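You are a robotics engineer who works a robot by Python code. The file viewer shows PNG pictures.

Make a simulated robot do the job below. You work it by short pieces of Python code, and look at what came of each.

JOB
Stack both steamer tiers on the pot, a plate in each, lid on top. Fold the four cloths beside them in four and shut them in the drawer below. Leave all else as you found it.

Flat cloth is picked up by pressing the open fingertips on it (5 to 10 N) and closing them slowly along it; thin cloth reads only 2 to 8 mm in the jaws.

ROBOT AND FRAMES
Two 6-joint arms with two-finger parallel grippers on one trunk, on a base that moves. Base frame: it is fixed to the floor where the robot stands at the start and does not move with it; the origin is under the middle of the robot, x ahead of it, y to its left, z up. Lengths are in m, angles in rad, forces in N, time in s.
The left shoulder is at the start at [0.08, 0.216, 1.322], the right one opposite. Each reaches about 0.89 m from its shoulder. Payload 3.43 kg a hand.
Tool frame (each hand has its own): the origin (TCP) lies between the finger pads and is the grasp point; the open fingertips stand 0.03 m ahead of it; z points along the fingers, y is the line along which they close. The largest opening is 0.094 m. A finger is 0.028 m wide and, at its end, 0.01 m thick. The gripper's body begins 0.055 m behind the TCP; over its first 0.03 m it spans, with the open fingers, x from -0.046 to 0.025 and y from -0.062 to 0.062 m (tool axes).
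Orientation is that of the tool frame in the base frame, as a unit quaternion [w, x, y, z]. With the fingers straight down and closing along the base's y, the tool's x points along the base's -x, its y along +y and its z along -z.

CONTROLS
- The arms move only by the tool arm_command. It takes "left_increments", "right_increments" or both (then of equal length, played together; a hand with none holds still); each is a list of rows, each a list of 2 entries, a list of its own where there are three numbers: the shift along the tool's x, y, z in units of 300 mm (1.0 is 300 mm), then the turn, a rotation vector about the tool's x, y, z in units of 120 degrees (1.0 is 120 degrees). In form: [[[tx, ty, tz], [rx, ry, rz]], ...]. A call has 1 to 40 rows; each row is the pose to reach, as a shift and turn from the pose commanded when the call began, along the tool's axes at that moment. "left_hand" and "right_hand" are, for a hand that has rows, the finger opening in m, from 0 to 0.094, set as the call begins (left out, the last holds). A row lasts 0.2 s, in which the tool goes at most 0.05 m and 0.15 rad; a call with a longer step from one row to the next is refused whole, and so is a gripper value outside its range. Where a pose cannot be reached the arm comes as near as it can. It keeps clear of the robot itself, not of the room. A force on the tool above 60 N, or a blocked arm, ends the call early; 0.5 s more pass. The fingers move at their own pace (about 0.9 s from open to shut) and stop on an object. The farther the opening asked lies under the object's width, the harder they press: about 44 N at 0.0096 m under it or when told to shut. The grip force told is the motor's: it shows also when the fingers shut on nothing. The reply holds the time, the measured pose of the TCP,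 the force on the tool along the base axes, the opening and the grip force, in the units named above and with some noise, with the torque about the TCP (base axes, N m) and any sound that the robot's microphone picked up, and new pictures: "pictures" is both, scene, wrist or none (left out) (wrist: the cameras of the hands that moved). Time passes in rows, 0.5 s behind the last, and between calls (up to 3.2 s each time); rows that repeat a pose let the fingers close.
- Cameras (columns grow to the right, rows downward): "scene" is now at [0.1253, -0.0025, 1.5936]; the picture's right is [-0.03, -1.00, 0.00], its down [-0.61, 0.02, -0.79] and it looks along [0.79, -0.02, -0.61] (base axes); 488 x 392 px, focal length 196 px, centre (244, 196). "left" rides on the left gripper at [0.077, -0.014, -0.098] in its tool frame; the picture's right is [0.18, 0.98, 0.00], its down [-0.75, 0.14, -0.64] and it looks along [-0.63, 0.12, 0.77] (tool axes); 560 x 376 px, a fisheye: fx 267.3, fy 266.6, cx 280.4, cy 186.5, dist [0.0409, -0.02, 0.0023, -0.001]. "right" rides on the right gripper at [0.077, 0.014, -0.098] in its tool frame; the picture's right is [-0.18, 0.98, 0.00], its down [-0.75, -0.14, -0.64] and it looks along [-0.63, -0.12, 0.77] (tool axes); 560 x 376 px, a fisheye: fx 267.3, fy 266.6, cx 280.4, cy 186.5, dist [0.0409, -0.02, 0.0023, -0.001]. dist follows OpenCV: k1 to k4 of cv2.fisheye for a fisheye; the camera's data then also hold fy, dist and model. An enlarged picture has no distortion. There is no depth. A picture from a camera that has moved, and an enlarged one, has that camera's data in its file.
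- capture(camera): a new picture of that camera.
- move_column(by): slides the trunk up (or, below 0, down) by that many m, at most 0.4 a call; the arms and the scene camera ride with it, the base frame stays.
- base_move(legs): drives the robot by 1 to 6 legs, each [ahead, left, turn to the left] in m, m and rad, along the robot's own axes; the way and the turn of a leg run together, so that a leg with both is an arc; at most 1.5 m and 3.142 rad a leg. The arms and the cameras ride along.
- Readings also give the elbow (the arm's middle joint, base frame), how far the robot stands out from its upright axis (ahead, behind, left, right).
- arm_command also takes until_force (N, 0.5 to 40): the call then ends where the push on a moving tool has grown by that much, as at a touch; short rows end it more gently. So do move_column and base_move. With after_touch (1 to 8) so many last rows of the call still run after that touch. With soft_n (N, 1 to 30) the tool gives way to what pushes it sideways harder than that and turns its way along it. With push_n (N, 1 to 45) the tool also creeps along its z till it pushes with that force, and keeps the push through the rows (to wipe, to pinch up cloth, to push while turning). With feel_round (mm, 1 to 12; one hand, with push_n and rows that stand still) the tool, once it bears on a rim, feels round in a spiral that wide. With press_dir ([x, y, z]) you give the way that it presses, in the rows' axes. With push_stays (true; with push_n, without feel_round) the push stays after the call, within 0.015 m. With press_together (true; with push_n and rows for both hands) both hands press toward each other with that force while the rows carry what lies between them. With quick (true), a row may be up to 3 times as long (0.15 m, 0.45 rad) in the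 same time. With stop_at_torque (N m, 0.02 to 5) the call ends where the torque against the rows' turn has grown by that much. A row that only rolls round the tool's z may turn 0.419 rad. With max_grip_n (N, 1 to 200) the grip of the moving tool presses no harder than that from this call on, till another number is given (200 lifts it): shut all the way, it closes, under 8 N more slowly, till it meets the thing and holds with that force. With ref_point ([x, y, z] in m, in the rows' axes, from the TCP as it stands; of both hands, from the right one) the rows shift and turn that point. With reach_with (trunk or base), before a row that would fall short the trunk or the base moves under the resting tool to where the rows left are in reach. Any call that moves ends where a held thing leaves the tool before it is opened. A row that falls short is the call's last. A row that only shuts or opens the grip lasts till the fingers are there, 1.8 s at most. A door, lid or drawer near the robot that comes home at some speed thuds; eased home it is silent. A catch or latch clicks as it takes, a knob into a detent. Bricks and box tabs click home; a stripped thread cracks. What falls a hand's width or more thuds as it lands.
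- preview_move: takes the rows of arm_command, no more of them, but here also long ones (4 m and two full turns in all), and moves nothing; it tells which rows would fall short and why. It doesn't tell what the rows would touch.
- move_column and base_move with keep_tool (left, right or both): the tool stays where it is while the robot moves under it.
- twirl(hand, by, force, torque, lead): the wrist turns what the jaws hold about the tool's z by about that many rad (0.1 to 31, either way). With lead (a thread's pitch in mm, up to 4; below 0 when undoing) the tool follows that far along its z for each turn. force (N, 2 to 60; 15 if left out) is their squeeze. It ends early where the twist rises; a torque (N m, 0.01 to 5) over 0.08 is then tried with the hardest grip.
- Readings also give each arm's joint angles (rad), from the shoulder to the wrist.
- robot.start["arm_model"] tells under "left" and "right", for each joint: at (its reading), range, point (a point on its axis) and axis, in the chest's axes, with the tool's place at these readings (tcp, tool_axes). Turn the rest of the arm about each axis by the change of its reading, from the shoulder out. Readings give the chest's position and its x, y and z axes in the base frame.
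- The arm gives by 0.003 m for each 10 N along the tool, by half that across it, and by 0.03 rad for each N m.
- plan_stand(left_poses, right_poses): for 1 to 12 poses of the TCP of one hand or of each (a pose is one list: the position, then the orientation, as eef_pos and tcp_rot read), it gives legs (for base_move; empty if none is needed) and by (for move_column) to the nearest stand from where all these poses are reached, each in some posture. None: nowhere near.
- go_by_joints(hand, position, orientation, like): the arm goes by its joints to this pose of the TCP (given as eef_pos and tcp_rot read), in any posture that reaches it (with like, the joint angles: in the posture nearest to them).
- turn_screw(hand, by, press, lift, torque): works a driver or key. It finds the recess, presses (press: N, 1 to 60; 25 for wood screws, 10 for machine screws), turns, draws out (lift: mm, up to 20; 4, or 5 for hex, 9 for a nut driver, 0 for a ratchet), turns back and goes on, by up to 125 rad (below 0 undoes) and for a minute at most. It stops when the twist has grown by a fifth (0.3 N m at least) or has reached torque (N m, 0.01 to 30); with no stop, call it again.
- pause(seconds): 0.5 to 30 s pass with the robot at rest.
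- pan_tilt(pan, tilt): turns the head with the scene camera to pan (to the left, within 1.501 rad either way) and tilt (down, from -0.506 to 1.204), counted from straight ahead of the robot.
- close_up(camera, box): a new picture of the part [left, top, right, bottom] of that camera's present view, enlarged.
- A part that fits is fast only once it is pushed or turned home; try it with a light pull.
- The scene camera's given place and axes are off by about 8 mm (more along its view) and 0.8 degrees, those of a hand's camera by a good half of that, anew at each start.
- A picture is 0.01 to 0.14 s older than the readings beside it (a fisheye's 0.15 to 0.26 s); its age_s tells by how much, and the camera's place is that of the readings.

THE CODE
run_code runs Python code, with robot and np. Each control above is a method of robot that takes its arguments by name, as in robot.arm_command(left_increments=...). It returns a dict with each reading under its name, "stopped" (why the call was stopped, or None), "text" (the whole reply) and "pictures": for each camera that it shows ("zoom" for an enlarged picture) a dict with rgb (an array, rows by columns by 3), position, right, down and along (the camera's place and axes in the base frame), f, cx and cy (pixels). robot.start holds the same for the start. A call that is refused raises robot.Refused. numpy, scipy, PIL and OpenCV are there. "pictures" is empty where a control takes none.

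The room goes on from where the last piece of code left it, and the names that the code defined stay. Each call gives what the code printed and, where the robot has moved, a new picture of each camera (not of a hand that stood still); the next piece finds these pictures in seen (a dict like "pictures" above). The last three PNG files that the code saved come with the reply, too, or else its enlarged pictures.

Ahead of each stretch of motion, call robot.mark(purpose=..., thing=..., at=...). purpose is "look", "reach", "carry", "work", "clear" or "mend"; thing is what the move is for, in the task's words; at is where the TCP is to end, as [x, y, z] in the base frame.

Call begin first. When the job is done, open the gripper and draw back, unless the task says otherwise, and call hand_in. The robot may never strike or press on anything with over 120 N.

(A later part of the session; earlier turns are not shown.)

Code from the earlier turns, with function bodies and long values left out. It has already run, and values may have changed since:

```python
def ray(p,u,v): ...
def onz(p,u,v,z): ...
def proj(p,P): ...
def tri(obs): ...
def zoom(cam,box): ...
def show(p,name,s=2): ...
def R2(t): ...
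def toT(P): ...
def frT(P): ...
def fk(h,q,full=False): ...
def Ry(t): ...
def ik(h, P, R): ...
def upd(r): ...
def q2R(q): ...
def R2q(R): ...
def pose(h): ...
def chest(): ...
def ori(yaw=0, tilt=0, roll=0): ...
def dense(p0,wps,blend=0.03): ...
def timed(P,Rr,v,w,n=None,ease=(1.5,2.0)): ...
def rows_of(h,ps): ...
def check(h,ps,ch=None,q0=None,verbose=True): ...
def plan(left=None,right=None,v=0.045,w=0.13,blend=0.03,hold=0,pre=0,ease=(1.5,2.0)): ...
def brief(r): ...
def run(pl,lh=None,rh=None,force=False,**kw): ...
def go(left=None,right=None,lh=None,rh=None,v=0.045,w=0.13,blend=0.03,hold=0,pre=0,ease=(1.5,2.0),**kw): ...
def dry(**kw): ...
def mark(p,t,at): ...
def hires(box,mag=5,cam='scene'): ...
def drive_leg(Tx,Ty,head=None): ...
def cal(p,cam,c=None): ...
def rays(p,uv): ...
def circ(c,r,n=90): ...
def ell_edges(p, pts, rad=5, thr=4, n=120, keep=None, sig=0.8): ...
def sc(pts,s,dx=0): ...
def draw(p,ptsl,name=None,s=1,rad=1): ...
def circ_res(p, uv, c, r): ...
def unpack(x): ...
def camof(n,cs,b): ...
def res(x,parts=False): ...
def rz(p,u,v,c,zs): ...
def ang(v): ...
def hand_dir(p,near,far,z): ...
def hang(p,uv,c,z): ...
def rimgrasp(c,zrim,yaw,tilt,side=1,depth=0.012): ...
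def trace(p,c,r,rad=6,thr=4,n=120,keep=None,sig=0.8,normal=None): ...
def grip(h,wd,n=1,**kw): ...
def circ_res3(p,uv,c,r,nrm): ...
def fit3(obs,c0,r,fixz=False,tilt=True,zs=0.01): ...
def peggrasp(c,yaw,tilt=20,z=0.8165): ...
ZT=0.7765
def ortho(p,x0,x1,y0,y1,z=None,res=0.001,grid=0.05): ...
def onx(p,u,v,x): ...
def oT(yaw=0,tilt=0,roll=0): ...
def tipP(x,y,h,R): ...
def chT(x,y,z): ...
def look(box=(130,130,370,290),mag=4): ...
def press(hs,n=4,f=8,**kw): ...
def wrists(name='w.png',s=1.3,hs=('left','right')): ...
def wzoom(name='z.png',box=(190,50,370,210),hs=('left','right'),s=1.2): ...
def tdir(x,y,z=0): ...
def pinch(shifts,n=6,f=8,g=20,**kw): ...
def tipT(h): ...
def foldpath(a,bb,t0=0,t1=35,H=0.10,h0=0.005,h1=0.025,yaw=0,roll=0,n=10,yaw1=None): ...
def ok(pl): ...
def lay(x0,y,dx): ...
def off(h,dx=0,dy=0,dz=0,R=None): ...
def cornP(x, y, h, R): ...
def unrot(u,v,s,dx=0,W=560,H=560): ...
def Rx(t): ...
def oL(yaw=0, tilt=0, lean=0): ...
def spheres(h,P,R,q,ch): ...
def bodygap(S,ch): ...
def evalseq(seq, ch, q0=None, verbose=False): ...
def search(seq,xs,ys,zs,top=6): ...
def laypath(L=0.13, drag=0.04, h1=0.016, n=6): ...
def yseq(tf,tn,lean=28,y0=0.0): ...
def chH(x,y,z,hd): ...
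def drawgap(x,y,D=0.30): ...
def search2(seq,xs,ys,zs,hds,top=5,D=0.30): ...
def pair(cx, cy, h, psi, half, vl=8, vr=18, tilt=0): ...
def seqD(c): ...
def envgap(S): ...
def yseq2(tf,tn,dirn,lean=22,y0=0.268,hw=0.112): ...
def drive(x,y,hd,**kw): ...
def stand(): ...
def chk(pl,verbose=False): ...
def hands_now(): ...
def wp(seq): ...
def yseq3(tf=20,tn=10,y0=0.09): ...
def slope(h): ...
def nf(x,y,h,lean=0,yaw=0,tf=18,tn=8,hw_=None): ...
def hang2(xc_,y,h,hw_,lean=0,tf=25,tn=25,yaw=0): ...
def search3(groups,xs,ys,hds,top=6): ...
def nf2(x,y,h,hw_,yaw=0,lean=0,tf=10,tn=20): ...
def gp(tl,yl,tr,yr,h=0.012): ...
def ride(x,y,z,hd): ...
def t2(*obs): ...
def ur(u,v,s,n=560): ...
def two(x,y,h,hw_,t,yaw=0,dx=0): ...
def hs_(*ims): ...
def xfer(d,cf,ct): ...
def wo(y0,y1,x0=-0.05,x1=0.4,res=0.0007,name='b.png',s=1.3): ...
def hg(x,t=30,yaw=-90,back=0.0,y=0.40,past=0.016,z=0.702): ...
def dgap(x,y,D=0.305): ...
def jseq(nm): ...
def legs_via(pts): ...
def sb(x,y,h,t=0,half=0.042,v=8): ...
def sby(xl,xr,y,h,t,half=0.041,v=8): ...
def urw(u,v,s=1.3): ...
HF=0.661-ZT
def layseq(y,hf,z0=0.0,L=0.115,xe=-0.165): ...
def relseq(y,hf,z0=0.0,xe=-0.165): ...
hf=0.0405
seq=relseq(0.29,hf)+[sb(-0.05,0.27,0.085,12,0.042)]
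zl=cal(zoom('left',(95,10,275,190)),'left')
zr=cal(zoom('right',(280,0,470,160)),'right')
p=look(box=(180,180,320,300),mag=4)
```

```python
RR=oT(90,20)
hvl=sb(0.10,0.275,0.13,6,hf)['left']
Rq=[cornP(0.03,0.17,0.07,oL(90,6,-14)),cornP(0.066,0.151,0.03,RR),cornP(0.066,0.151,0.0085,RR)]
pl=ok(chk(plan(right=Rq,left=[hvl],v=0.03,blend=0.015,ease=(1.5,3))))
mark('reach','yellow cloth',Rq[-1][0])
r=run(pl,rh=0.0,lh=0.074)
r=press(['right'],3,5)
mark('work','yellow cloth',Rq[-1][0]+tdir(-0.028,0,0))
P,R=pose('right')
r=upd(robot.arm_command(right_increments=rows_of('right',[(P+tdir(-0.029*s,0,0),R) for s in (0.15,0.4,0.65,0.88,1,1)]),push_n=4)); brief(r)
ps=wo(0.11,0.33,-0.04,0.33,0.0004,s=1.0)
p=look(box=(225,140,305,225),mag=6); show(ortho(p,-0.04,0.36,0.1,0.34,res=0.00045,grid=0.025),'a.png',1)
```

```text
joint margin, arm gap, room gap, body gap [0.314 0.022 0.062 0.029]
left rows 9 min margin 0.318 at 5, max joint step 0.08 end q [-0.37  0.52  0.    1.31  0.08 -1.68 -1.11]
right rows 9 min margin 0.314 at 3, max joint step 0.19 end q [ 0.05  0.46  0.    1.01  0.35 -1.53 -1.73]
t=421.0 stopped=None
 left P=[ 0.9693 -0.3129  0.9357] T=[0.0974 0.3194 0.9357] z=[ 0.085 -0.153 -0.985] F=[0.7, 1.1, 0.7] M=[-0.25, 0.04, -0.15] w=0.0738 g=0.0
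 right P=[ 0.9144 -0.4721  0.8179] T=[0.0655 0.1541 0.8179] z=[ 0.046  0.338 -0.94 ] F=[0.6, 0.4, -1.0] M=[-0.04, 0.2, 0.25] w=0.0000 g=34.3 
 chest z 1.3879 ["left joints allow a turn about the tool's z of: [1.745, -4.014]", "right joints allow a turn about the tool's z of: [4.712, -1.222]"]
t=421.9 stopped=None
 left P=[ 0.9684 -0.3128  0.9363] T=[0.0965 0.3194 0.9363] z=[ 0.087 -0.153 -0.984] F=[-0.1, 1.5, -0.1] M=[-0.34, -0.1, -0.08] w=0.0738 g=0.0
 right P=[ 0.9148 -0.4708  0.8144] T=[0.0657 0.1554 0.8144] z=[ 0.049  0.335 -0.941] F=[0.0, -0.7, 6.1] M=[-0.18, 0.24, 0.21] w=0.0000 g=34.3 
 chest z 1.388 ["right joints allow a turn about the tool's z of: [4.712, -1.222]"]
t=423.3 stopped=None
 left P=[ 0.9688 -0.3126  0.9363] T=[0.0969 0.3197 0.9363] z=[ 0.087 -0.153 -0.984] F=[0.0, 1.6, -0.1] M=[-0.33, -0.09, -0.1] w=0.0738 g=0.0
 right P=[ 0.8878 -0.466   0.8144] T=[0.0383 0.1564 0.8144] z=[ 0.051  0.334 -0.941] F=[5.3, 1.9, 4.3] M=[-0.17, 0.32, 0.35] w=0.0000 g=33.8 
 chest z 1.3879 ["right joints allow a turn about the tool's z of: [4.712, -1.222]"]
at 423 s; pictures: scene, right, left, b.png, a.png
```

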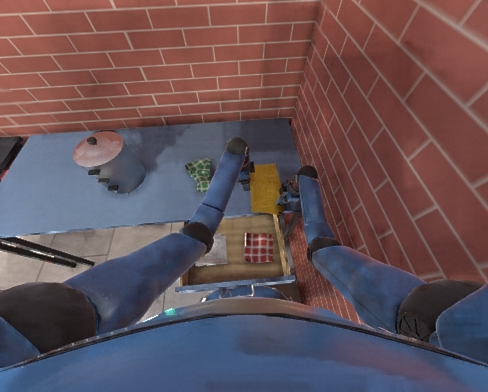

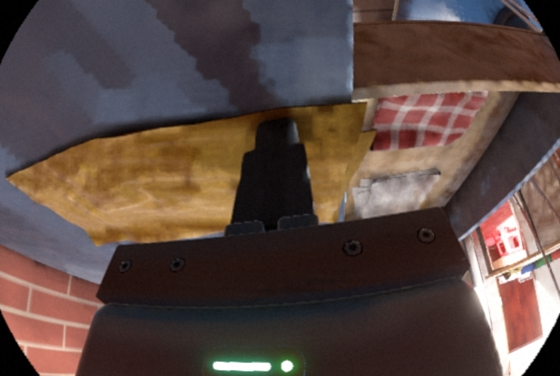

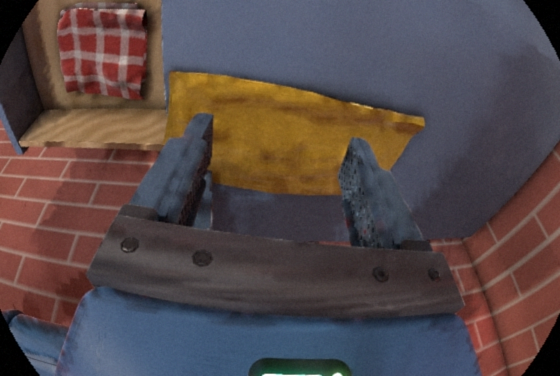

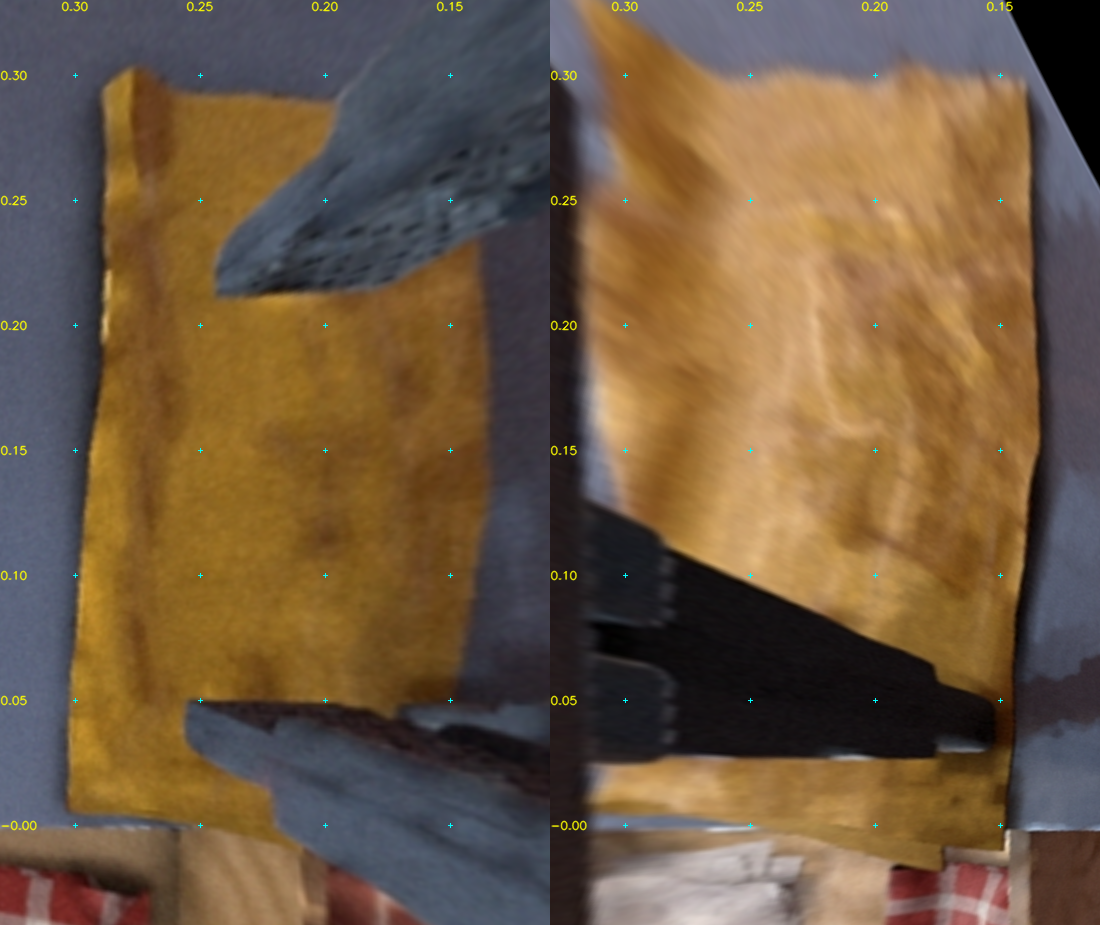

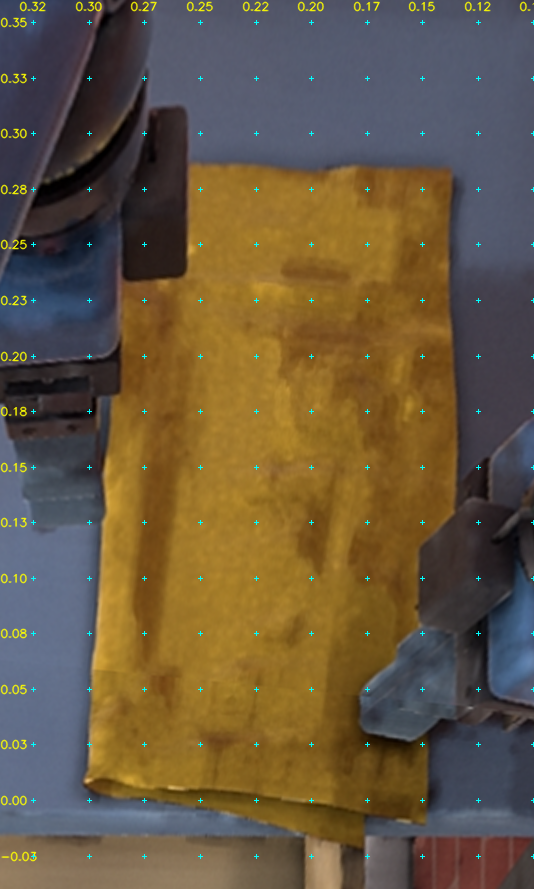

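```python
hf=0.0395
def sy_(h,t=0): return sby(0.147,0.139,0.232,h,t,hf,9)
hv=sy_(0.155)
pl=ok(chk(plan(right=[off('right',0,0,0.04),tipP(0.09,0.17,0.11,oL(90,3,-12)),hv['right']],left=[hv['left']],v=0.035,blend=0.02)))
mark('reach','yellow cloth',sy_(0.006)['right'][0])
r=run(pl,rh=0.074,lh=0.074) if False else None
# open the right fingers only once they are off the cloth
r=run({h:v[:3] for h,v in pl.items()}) if False else None
r=run(ok(plan(right=[off('right',0,0,0.03)],v=0.03,ease=(1,0.5))))
pl=ok(chk(plan(right=[tipP(0.09,0.17,0.11,oL(90,3,-12)),hv['right']],left=[hv['left']],v=0.035,blend=0.02)))
r=run(pl,rh=0.074,lh=0.074)
r=upd(robot.move_column(by=1.276-1.3879)); brief(r)
r=run(ok(chk(plan(**wp([sy_(0.0115)]),v=0.012,ease=(1.5,2.5)))))
r=press(['left','right'],5,10)
print(slope('left'),slope('right'))
ps=wo(0.11,0.33,-0.04,0.33,0.0004,s=1.0); wl,wr=wrists()
```

```text
joint margin, arm gap, room gap, body gap [0.216 0.017 0.065 0.053]
right rows 2 min margin 0.349 at 1, max joint step 0.06 end q [ 0.05  0.35  0.    1.27  0.34 -1.66 -1.68]
t=424.2 stopped=None
 left P=[ 0.9689 -0.3127  0.9363] T=[0.097  0.3196 0.9363] z=[ 0.087 -0.153 -0.984] F=[0.5, 0.2, 0.4] M=[-0.2, -0.01, 0.0] w=0.0738 g=0.1
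 right P=[ 0.8859 -0.4657  0.8405] T=[0.0364 0.1564 0.8405] z=[ 0.046  0.335 -0.941] F=[2.6, 2.0, -1.9] M=[-0.2, 0.4, 0.24] w=0.0000 g=34.0 
 chest z 1.3879 ["right joints allow a turn about the tool's z of: [4.538, -1.222]"]
joint margin, arm gap, room gap, body gap [0.215 0.017 0.067 0.053]
left rows 7 min margin 0.329 at 0, max joint step 0.11 end q [-0.38  0.82  0.    0.85  0.14 -1.61 -1.1 ]
right rows 7 min margin 0.215 at 6, max joint step 0.09 end q [-0.09  0.68  0.    1.11  0.16 -1.79 -1.53]
t=426.1 stopped=None
 left P=[ 1.0128 -0.3626  0.9604] T=[0.1475 0.2763 0.9604] z=[-0.028 -0.154 -0.988] F=[0.7, 0.5, 1.3] M=[-0.05, 0.23, -0.05] w=0.0738 g=0.0
 right P=[ 0.9922 -0.4494  0.9612] T=[0.1393 0.1875 0.9612] z=[ 0.02   0.157 -0.987] F=[2.9, 1.9, -0.1] M=[-0.25, 0.39, 0.05] w=0.0738 g=0.0 
 chest z 1.3879 ["left joints allow a turn about the tool's z of: [1.92, -4.014]", "right joints allow a turn about the tool's z of: [2.967, -1.396]"]
t=428.0 stopped=None
 left P=[ 1.0132 -0.3627  0.8489] T=[0.1479 0.2763 0.8489] z=[-0.025 -0.154 -0.988] F=[0.7, 1.3, 0.5] M=[-0.29, -0.05, -0.02] w=0.0738 g=0.0
 right P=[ 0.9923 -0.4498  0.8499] T=[0.1395 0.1871 0.8499] z=[ 0.02   0.157 -0.987] F=[0.5, -0.6, -0.7] M=[0.19, 0.17, 0.19] w=0.0738 g=0.0 
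 chest z 1.2771 
joint margin, arm gap, room gap, body gap [0.226 0.017 0.088 0.073]
left rows 5 min margin 0.418 at 0, max joint step 0.03 end q [-0.38  0.83  0.    0.73  0.14 -1.5  -1.11]
right rows 5 min margin 0.226 at 0, max joint step 0.03 end q [-0.09  0.68  0.    1.02  0.16 -1.7  -1.54]
t=429.3 stopped=None
 left P=[ 1.0121 -0.3626  0.8169] T=[0.1468 0.2762 0.8169] z=[-0.025 -0.154 -0.988] F=[1.0, 2.2, 1.0] M=[-0.32, 0.13, 0.13] w=0.0738 g=0.0
 right P=[ 0.9923 -0.4492  0.8172] T=[0.1394 0.1877 0.8172] z=[ 0.02   0.157 -0.987] F=[1.3, 0.9, -0.4] M=[-0.1, 0.18, 0.31] w=0.0738 g=0.0 
 chest z 1.2771 ["left joints allow a turn about the tool's z of: [1.745, -2.793]", "right joints allow a turn about the tool's z of: [2.967, -1.396]"]
t=430.5 stopped=None
 left P=[ 1.0111 -0.3637  0.8138] T=[0.146  0.275  0.8138] z=[-0.019 -0.154 -0.988] F=[0.6, 1.9, 10.3] M=[-0.01, 0.04, 0.14] w=0.0738 g=0.1
 right P=[ 0.9923 -0.4481  0.814 ] T=[0.1392 0.1888 0.814 ] z=[ 0.023  0.152 -0.988] F=[1.8, -2.4, 8.3] M=[-0.08, 0.16, 0.33] w=0.0737 g=0.1 
 chest z 1.2772 ["left joints allow a turn about the tool's z of: [1.745, -2.618]", "right joints allow a turn about the tool's z of: [2.793, -1.396]"]
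0.002565318573746894 -0.0018706793004139022
at 431 s; pictures: scene, right, left, b.png, w.png
```

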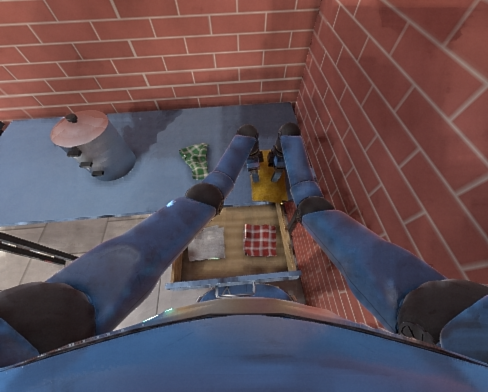

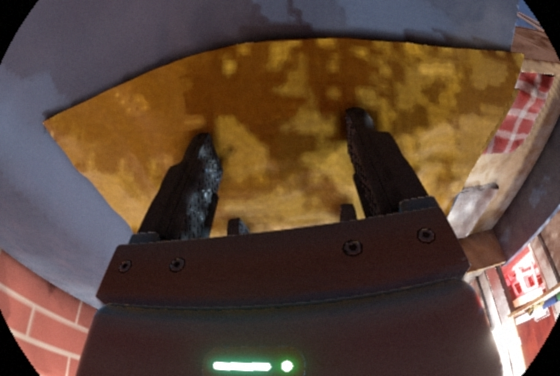

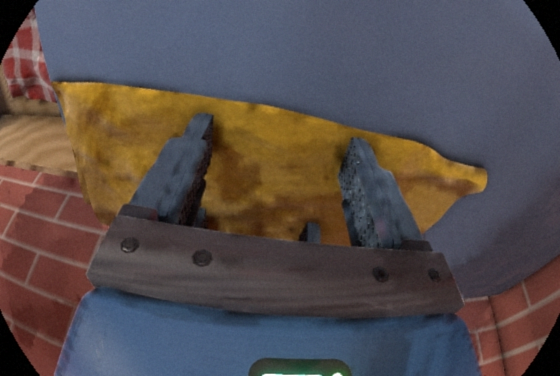

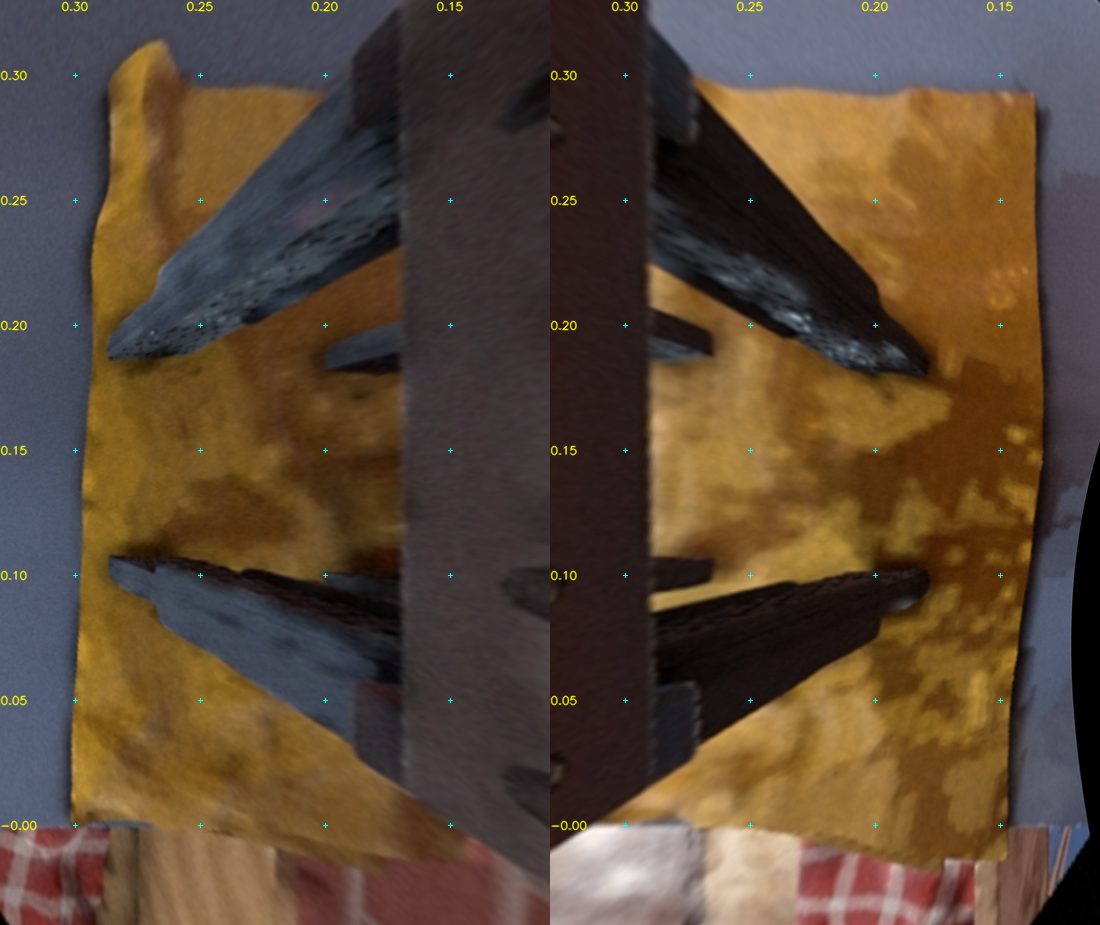

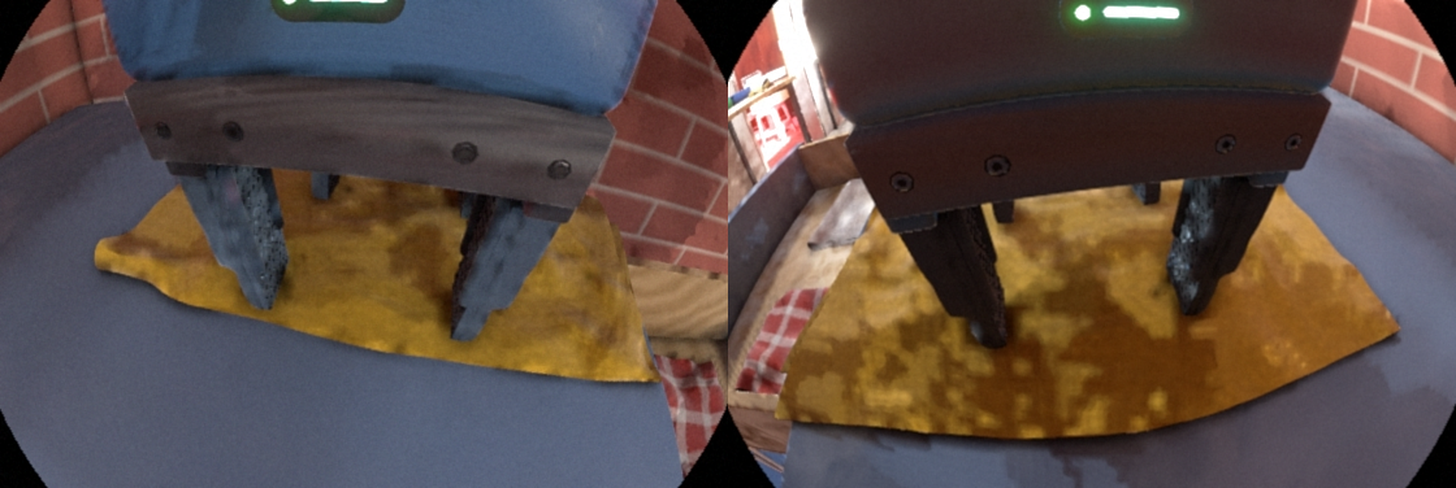

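```python
mark('work','yellow cloth',pose('right')[0])
r=pinch({'left':(0,0),'right':(0,0)},f=10)
zl,zr=wzoom('z.png',box=(200,20,370,190),s=1.3); ps=wo(0.11,0.33,-0.04,0.33,0.0004,s=1.0)
```

```text
t=436.1 stopped=None
 left P=[ 1.012  -0.3649  0.8138] T=[0.147  0.2739 0.8138] z=[-0.018 -0.156 -0.988] F=[1.1, 0.9, 11.3] M=[-0.27, 0.23, 0.07] w=0.0046 g=22.3
 right P=[ 0.9928 -0.4466  0.814 ] T=[0.1395 0.1904 0.814 ] z=[ 0.027  0.154 -0.988] F=[3.5, 1.6, 8.2] M=[-0.04, 0.3, 0.28] w=0.0038 g=22.8 
 chest z 1.2771 ["left joints allow a turn about the tool's z of: [1.745, -2.618]", "right joints allow a turn about the tool's z of: [2.618, -1.396]"]
at 436 s; pictures: scene, right, left, z.png, b.png
```

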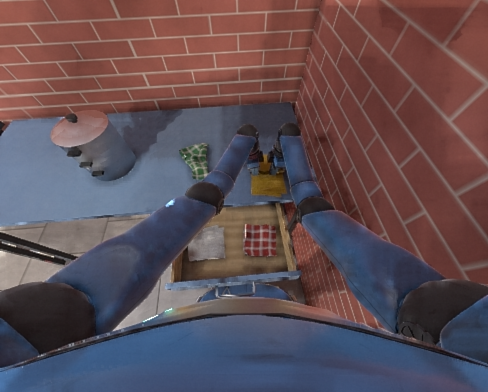

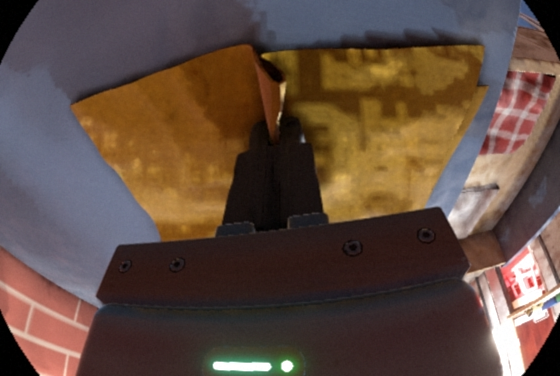

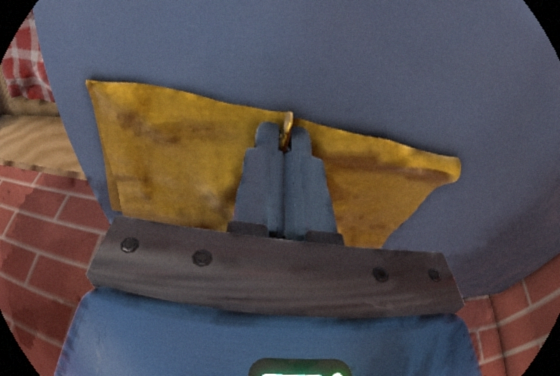

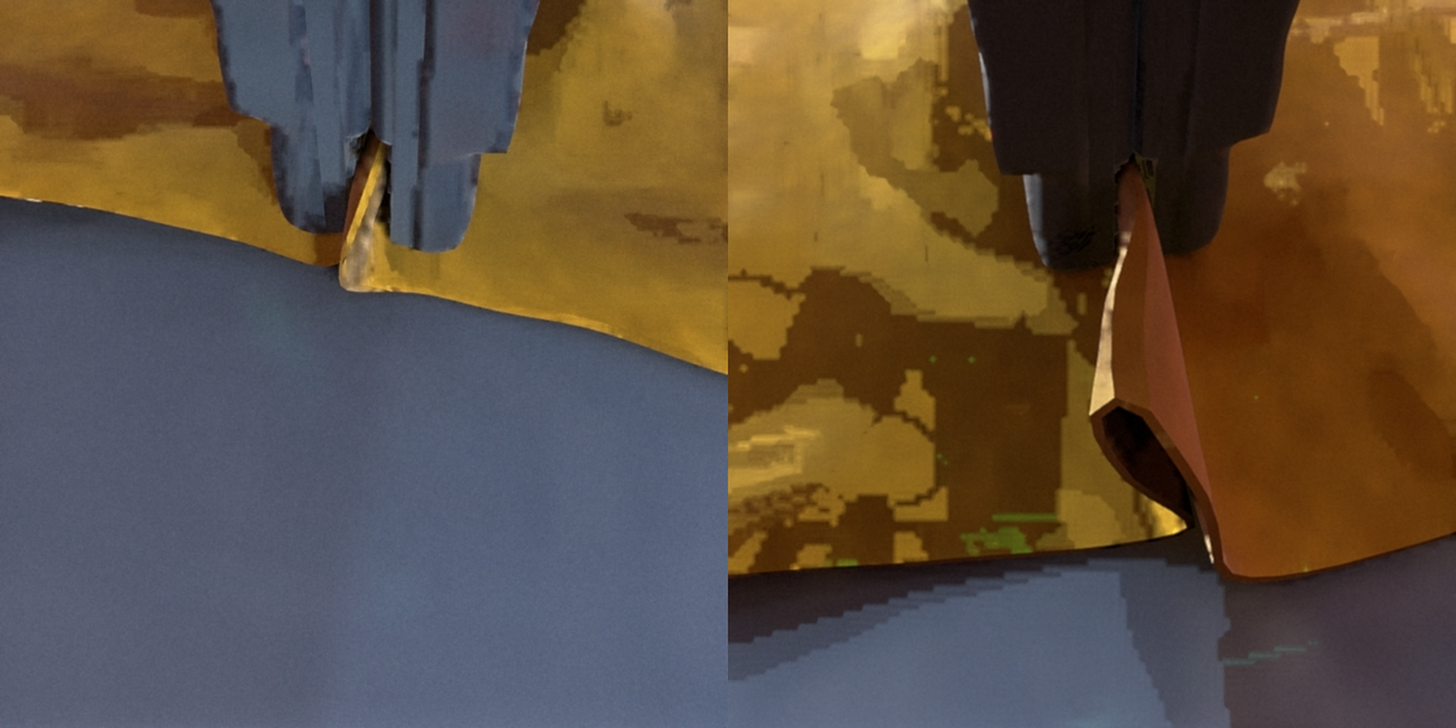

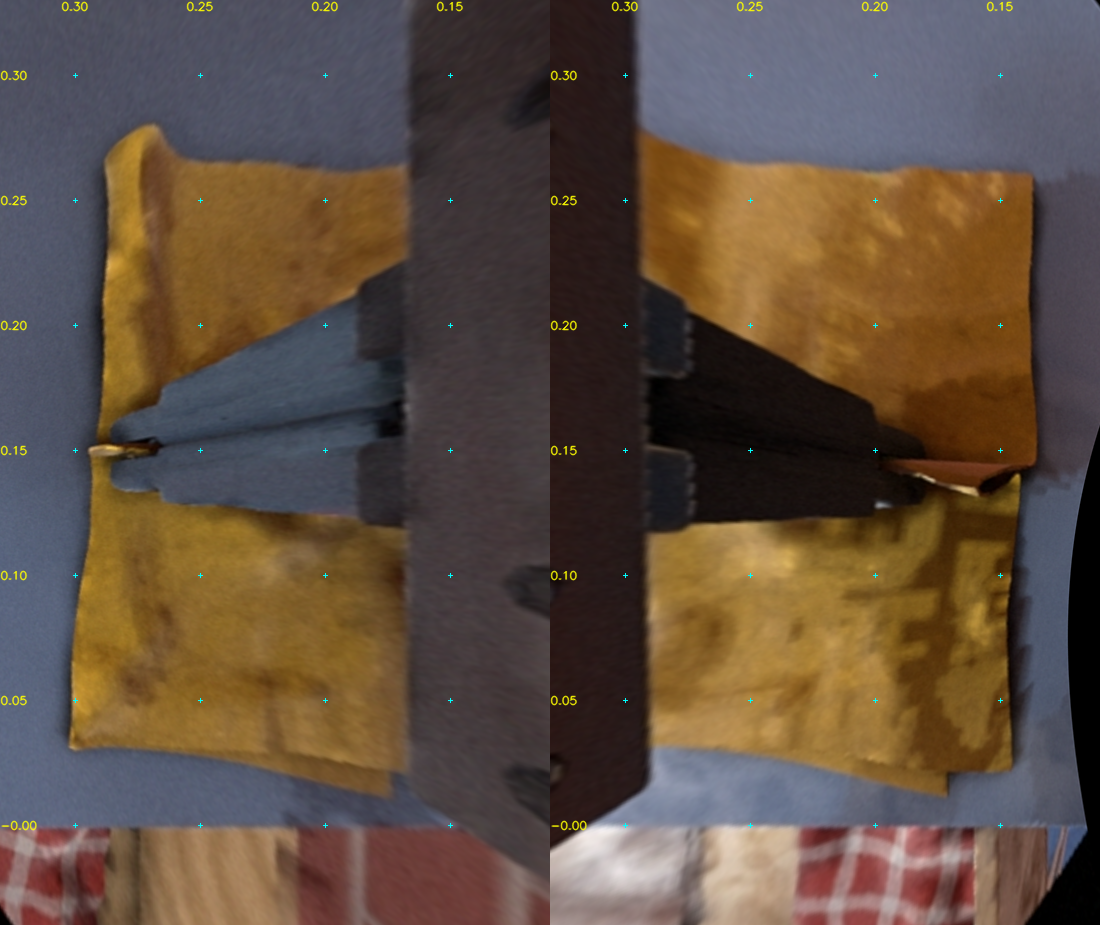

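```python
r=run(ok(chk(plan(**wp([sby(0.146,0.140,0.232,0.035,1,0.039,9)]),v=0.015,ease=(2,1)))),lh=0,rh=0,max_grip_n=200)
r=upd(robot.move_column(by=1.395-1.2771))
hf=0.039
def sb(x,y,h,t=0,half=0.042,v=9): return pair(x,y,h,90,half,v,v,t)
seq=[sb(0.09,0.25,0.165,14,hf),sb(0.0,0.285,0.16,21,hf),sb(-0.035,0.297,0.135,18,hf),sb(-0.035,0.297,0.06,9,hf)]
mark('carry','yellow cloth',sb(-0.168,0.297,HF+0.035,22)['right'][0])
r=run(ok(chk(plan(**wp(seq),v=0.026,blend=0.025,ease=(2,2.5),hold=1))))
wl,wr=wrists()
p=cal(zoom('scene',(200,170,320,290)),'scene'); show(p,'b.png',2)
```

```text
joint margin, arm gap, room gap, body gap [0.257 0.013 0.087 0.072]
left rows 4 min margin 0.438 at 3, max joint step 0.06 end q [-0.38  0.81  0.    0.84  0.13 -1.57 -1.1 ]
right rows 4 min margin 0.257 at 3, max joint step 0.04 end q [-0.09  0.68  0.    1.09  0.16 -1.75 -1.53]
t=437.4 stopped=None
 left P=[ 1.0099 -0.3641  0.8334] T=[0.1448 0.2744 0.8334] z=[-0.011 -0.155 -0.988] F=[-0.5, -4.8, 0.6] M=[-0.08, 0.0, -0.13] w=0.0036 g=43.9
 right P=[ 0.9926 -0.4481  0.8331] T=[0.1395 0.1888 0.8331] z=[ 0.026  0.159 -0.987] F=[3.5, 4.4, 0.1] M=[0.12, 0.37, 0.1] w=0.0036 g=43.9 
 chest z 1.277 ["left joints allow a turn about the tool's z of: [1.92, -2.793]", "right joints allow a turn about the tool's z of: [4.538, -1.396]"]
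joint margin, arm gap, room gap, body gap [0.243 0.014 0.113 0.032]
left rows 14 min margin 0.333 at 5, max joint step 0.23 end q [-0.48  0.09  0.    1.69  0.05 -1.57 -1.01]
right rows 14 min margin 0.243 at 1, max joint step 0.21 end q [-0.28  0.05  0.    1.75  0.12 -1.61 -1.38]
t=443.4 stopped=None
 left P=[ 0.8377 -0.2726  0.8674] T=[-0.0385  0.3408  0.8674] z=[ 0.13  -0.177 -0.976] F=[0.5, -5.4, 0.3] M=[-0.28, 0.1, 0.06] w=0.0032 g=44.0
 right P=[ 0.8252 -0.3584  0.8654] T=[-0.0388  0.2541  0.8654] z=[ 0.18   0.135 -0.974] F=[3.3, 6.7, 0.6] M=[0.13, 0.38, 0.33] w=0.0036 g=43.7 
 chest z 1.395 ["left joints allow a turn about the tool's z of: [1.92, -4.014]", "right joints allow a turn about the tool's z of: [4.363, -1.571]"]
at 445 s; pictures: scene, right, left, w.png, b.png
```

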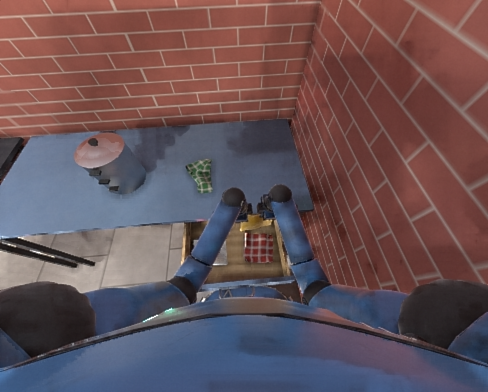

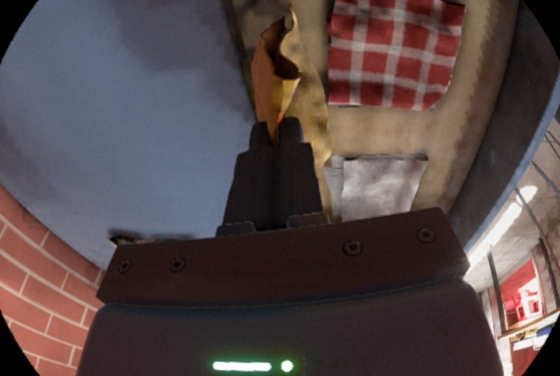

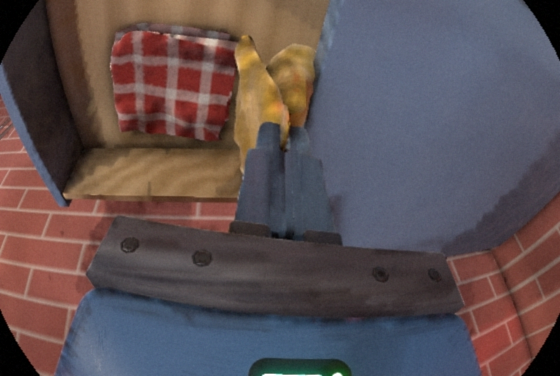

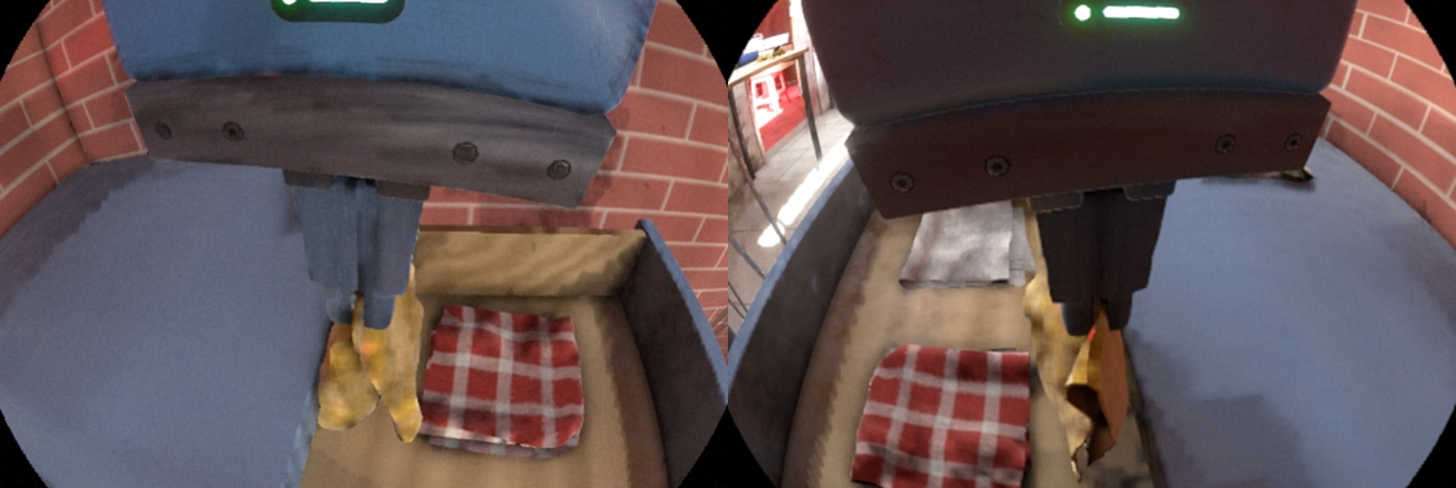

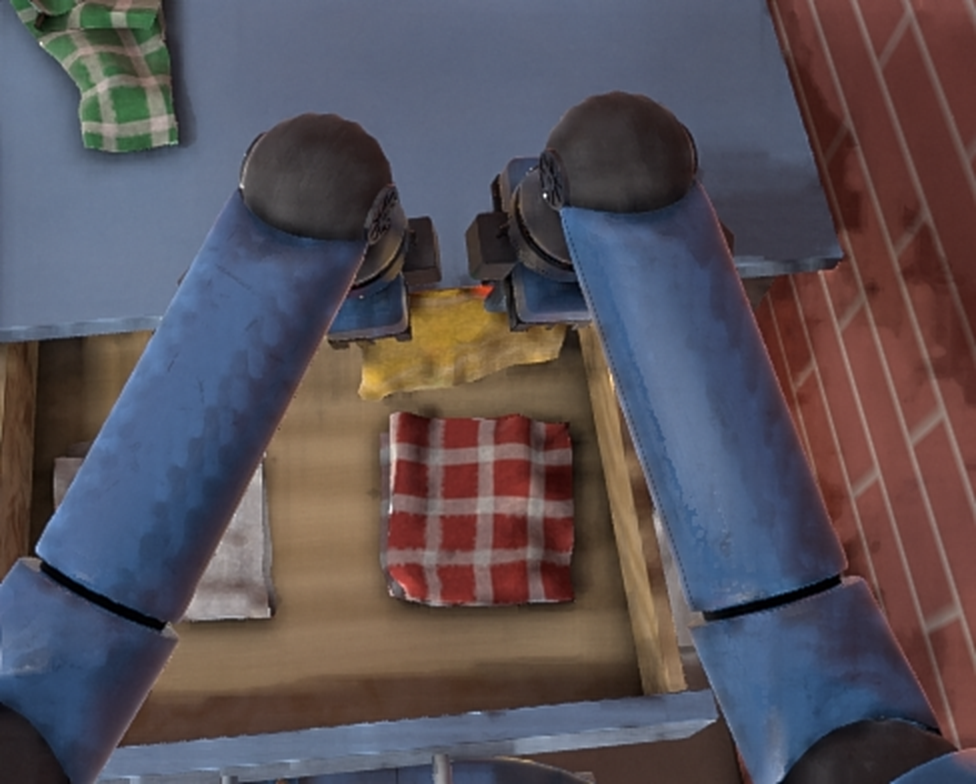

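```python
z0=0.013; h0=HF+z0; L=0.122; y=0.297
seq=[sb(-0.046,y,h0+L+0.018,7,hf),sb(-0.068,y,h0+L-0.008,9,hf),sb(-0.115,y,h0+0.5*L+0.006,14,hf),sb(-0.158,y,h0+0.034,21,hf),sb(-0.173,y,h0+0.022,24,hf)]
r=run(ok(chk(plan(**wp(seq),v=0.018,blend=0.015,ease=(2,2.5),hold=1))))
wl,wr=wrists()
p=look(box=(180,180,320,300),mag=4); show(ortho(p,-0.32,0.05,0.13,0.5,z=0.675,res=0.0005),'a.png',1)
```

```text
joint margin, arm gap, room gap, body gap [0.413 0.015 0.093 0.007]
left rows 15 min margin 0.444 at 0, max joint step 0.10 end q [-0.92 -0.23  0.    1.52 -0.32 -0.95 -0.45]
right rows 15 min margin 0.413 at 0, max joint step 0.09 end q [-0.48 -0.4   0.    1.64 -0.01 -0.8  -1.21]
t=448.0 stopped=None
 left P=[ 0.6932 -0.2525  0.7234] T=[-0.1844  0.3404  0.7234] z=[ 0.378 -0.217 -0.9  ] F=[2.0, -6.3, 1.7] M=[-0.17, 0.27, -0.2] w=0.0032 g=43.5
 right P=[ 0.6804 -0.3387  0.7234] T=[-0.185   0.2532  0.7234] z=[ 0.417  0.099 -0.903] F=[4.1, 9.2, -0.9] M=[0.06, 0.42, 0.15] w=0.0036 g=43.3 
 chest z 1.3949 ["left joints allow a turn about the tool's z of: [2.443, -3.316]", "right joints allow a turn about the tool's z of: [4.189, -1.745]"]
at 448 s; pictures: scene, right, left, w.png, a.png
```

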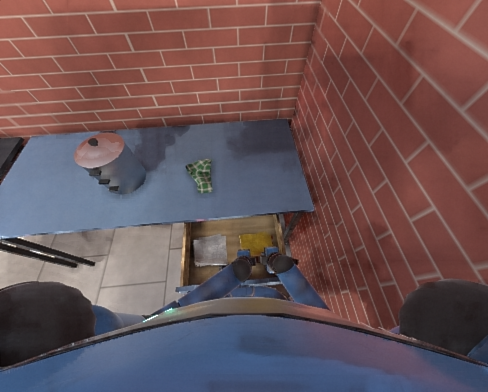

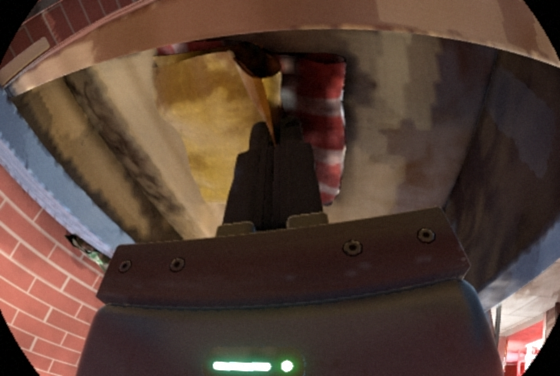

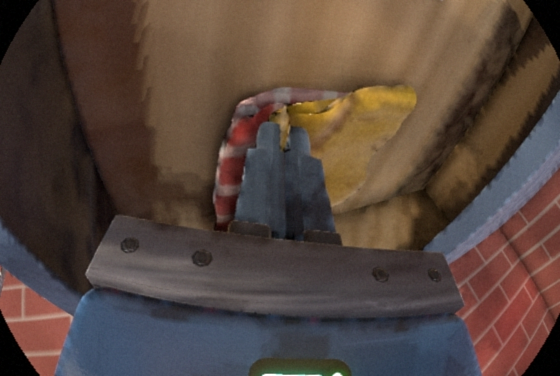

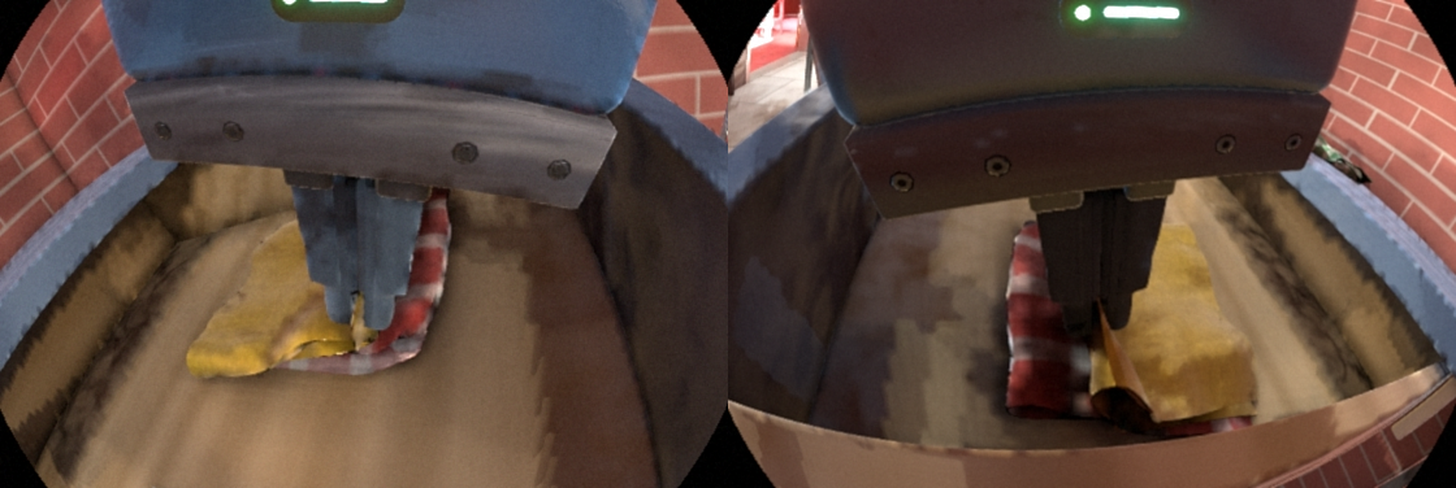

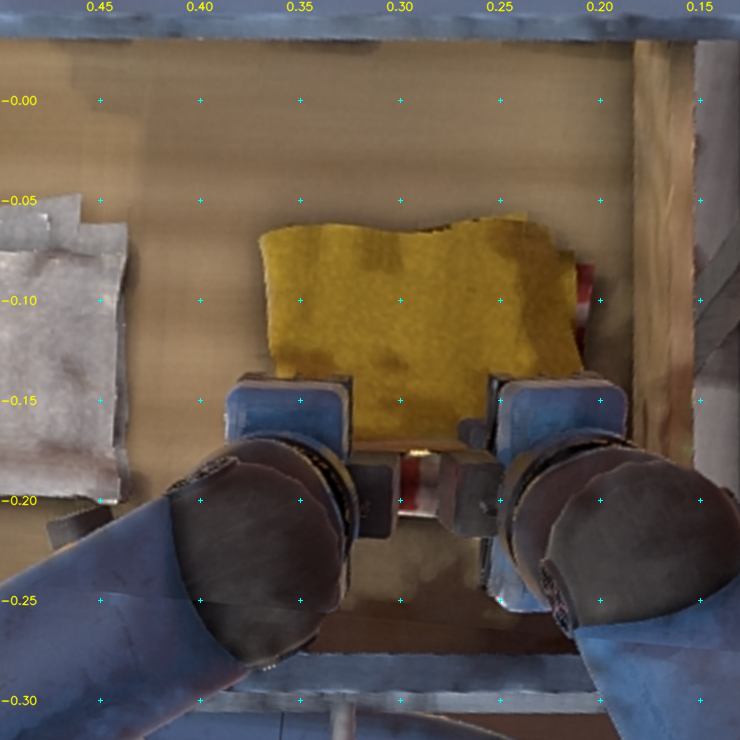

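```python
seq=[sb(-0.182,y,h0+0.037,24,hf),sb(-0.196,y,h0+0.06,21,hf),sb(-0.18,y,h0+0.115,15,hf),sb(-0.05,0.33,0.10,14,0.045)]
mark('clear','yellow cloth',seq[-1]['right'][0])
r=run(ok(chk(plan(**wp(seq),v=0.025,blend=0.012,ease=(2.5,2),pre=3))),lh=0.024,rh=0.024)
zl=cal(zoom('left',(95,10,275,190)),'left'); zr=cal(zoom('right',(280,0,470,160)),'right'); show(hs_(np.rot90(zl['rgb'],2),np.rot90(zr['rgb'],2)),'z.png',1.3)
p=look(box=(180,180,320,300),mag=4); show(ortho(p,-0.32,0.05,0.13,0.65,z=0.675,res=0.0005),'a.png',1)
pg=cal(zoom('scene',(176,152,224,198)),'scene'); show(ortho(pg,0.1,0.4,0.42,0.68,z=ZT+0.006,res=0.00035,grid=0.025),'b.png',1.1)
```

```text
joint margin, arm gap, room gap, body gap [0.373 0.016 0.081 0.005]
left rows 16 min margin 0.382 at 15, max joint step 0.10 end q [-0.44 -0.03  0.    1.94  0.02 -1.62 -1.06]
right rows 16 min margin 0.373 at 15, max joint step 0.13 end q [-0.37 -0.01  0.    1.92  0.08 -1.63 -1.29]
t=453.1 stopped=None
 left P=[ 0.8241 -0.2305  0.9042] T=[-0.0579  0.3806  0.9042] z=[ 0.218 -0.18  -0.959] F=[0.4, 0.2, 0.2] M=[-0.25, 0.07, 0.0] w=0.0242 g=0.1
 right P=[ 0.8095 -0.3322  0.9052] T=[-0.0581  0.2778  0.9052] z=[ 0.265  0.115 -0.957] F=[2.1, 1.0, 0.4] M=[-0.12, 0.3, -0.06] w=0.0237 g=0.1 
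 chest z 1.3949 ["left joints allow a turn about the tool's z of: [1.92, -4.014]", "right joints allow a turn about the tool's z of: [4.189, -1.571]"]
at 453 s; pictures: scene, right, left, z.png, a.png, b.png
```

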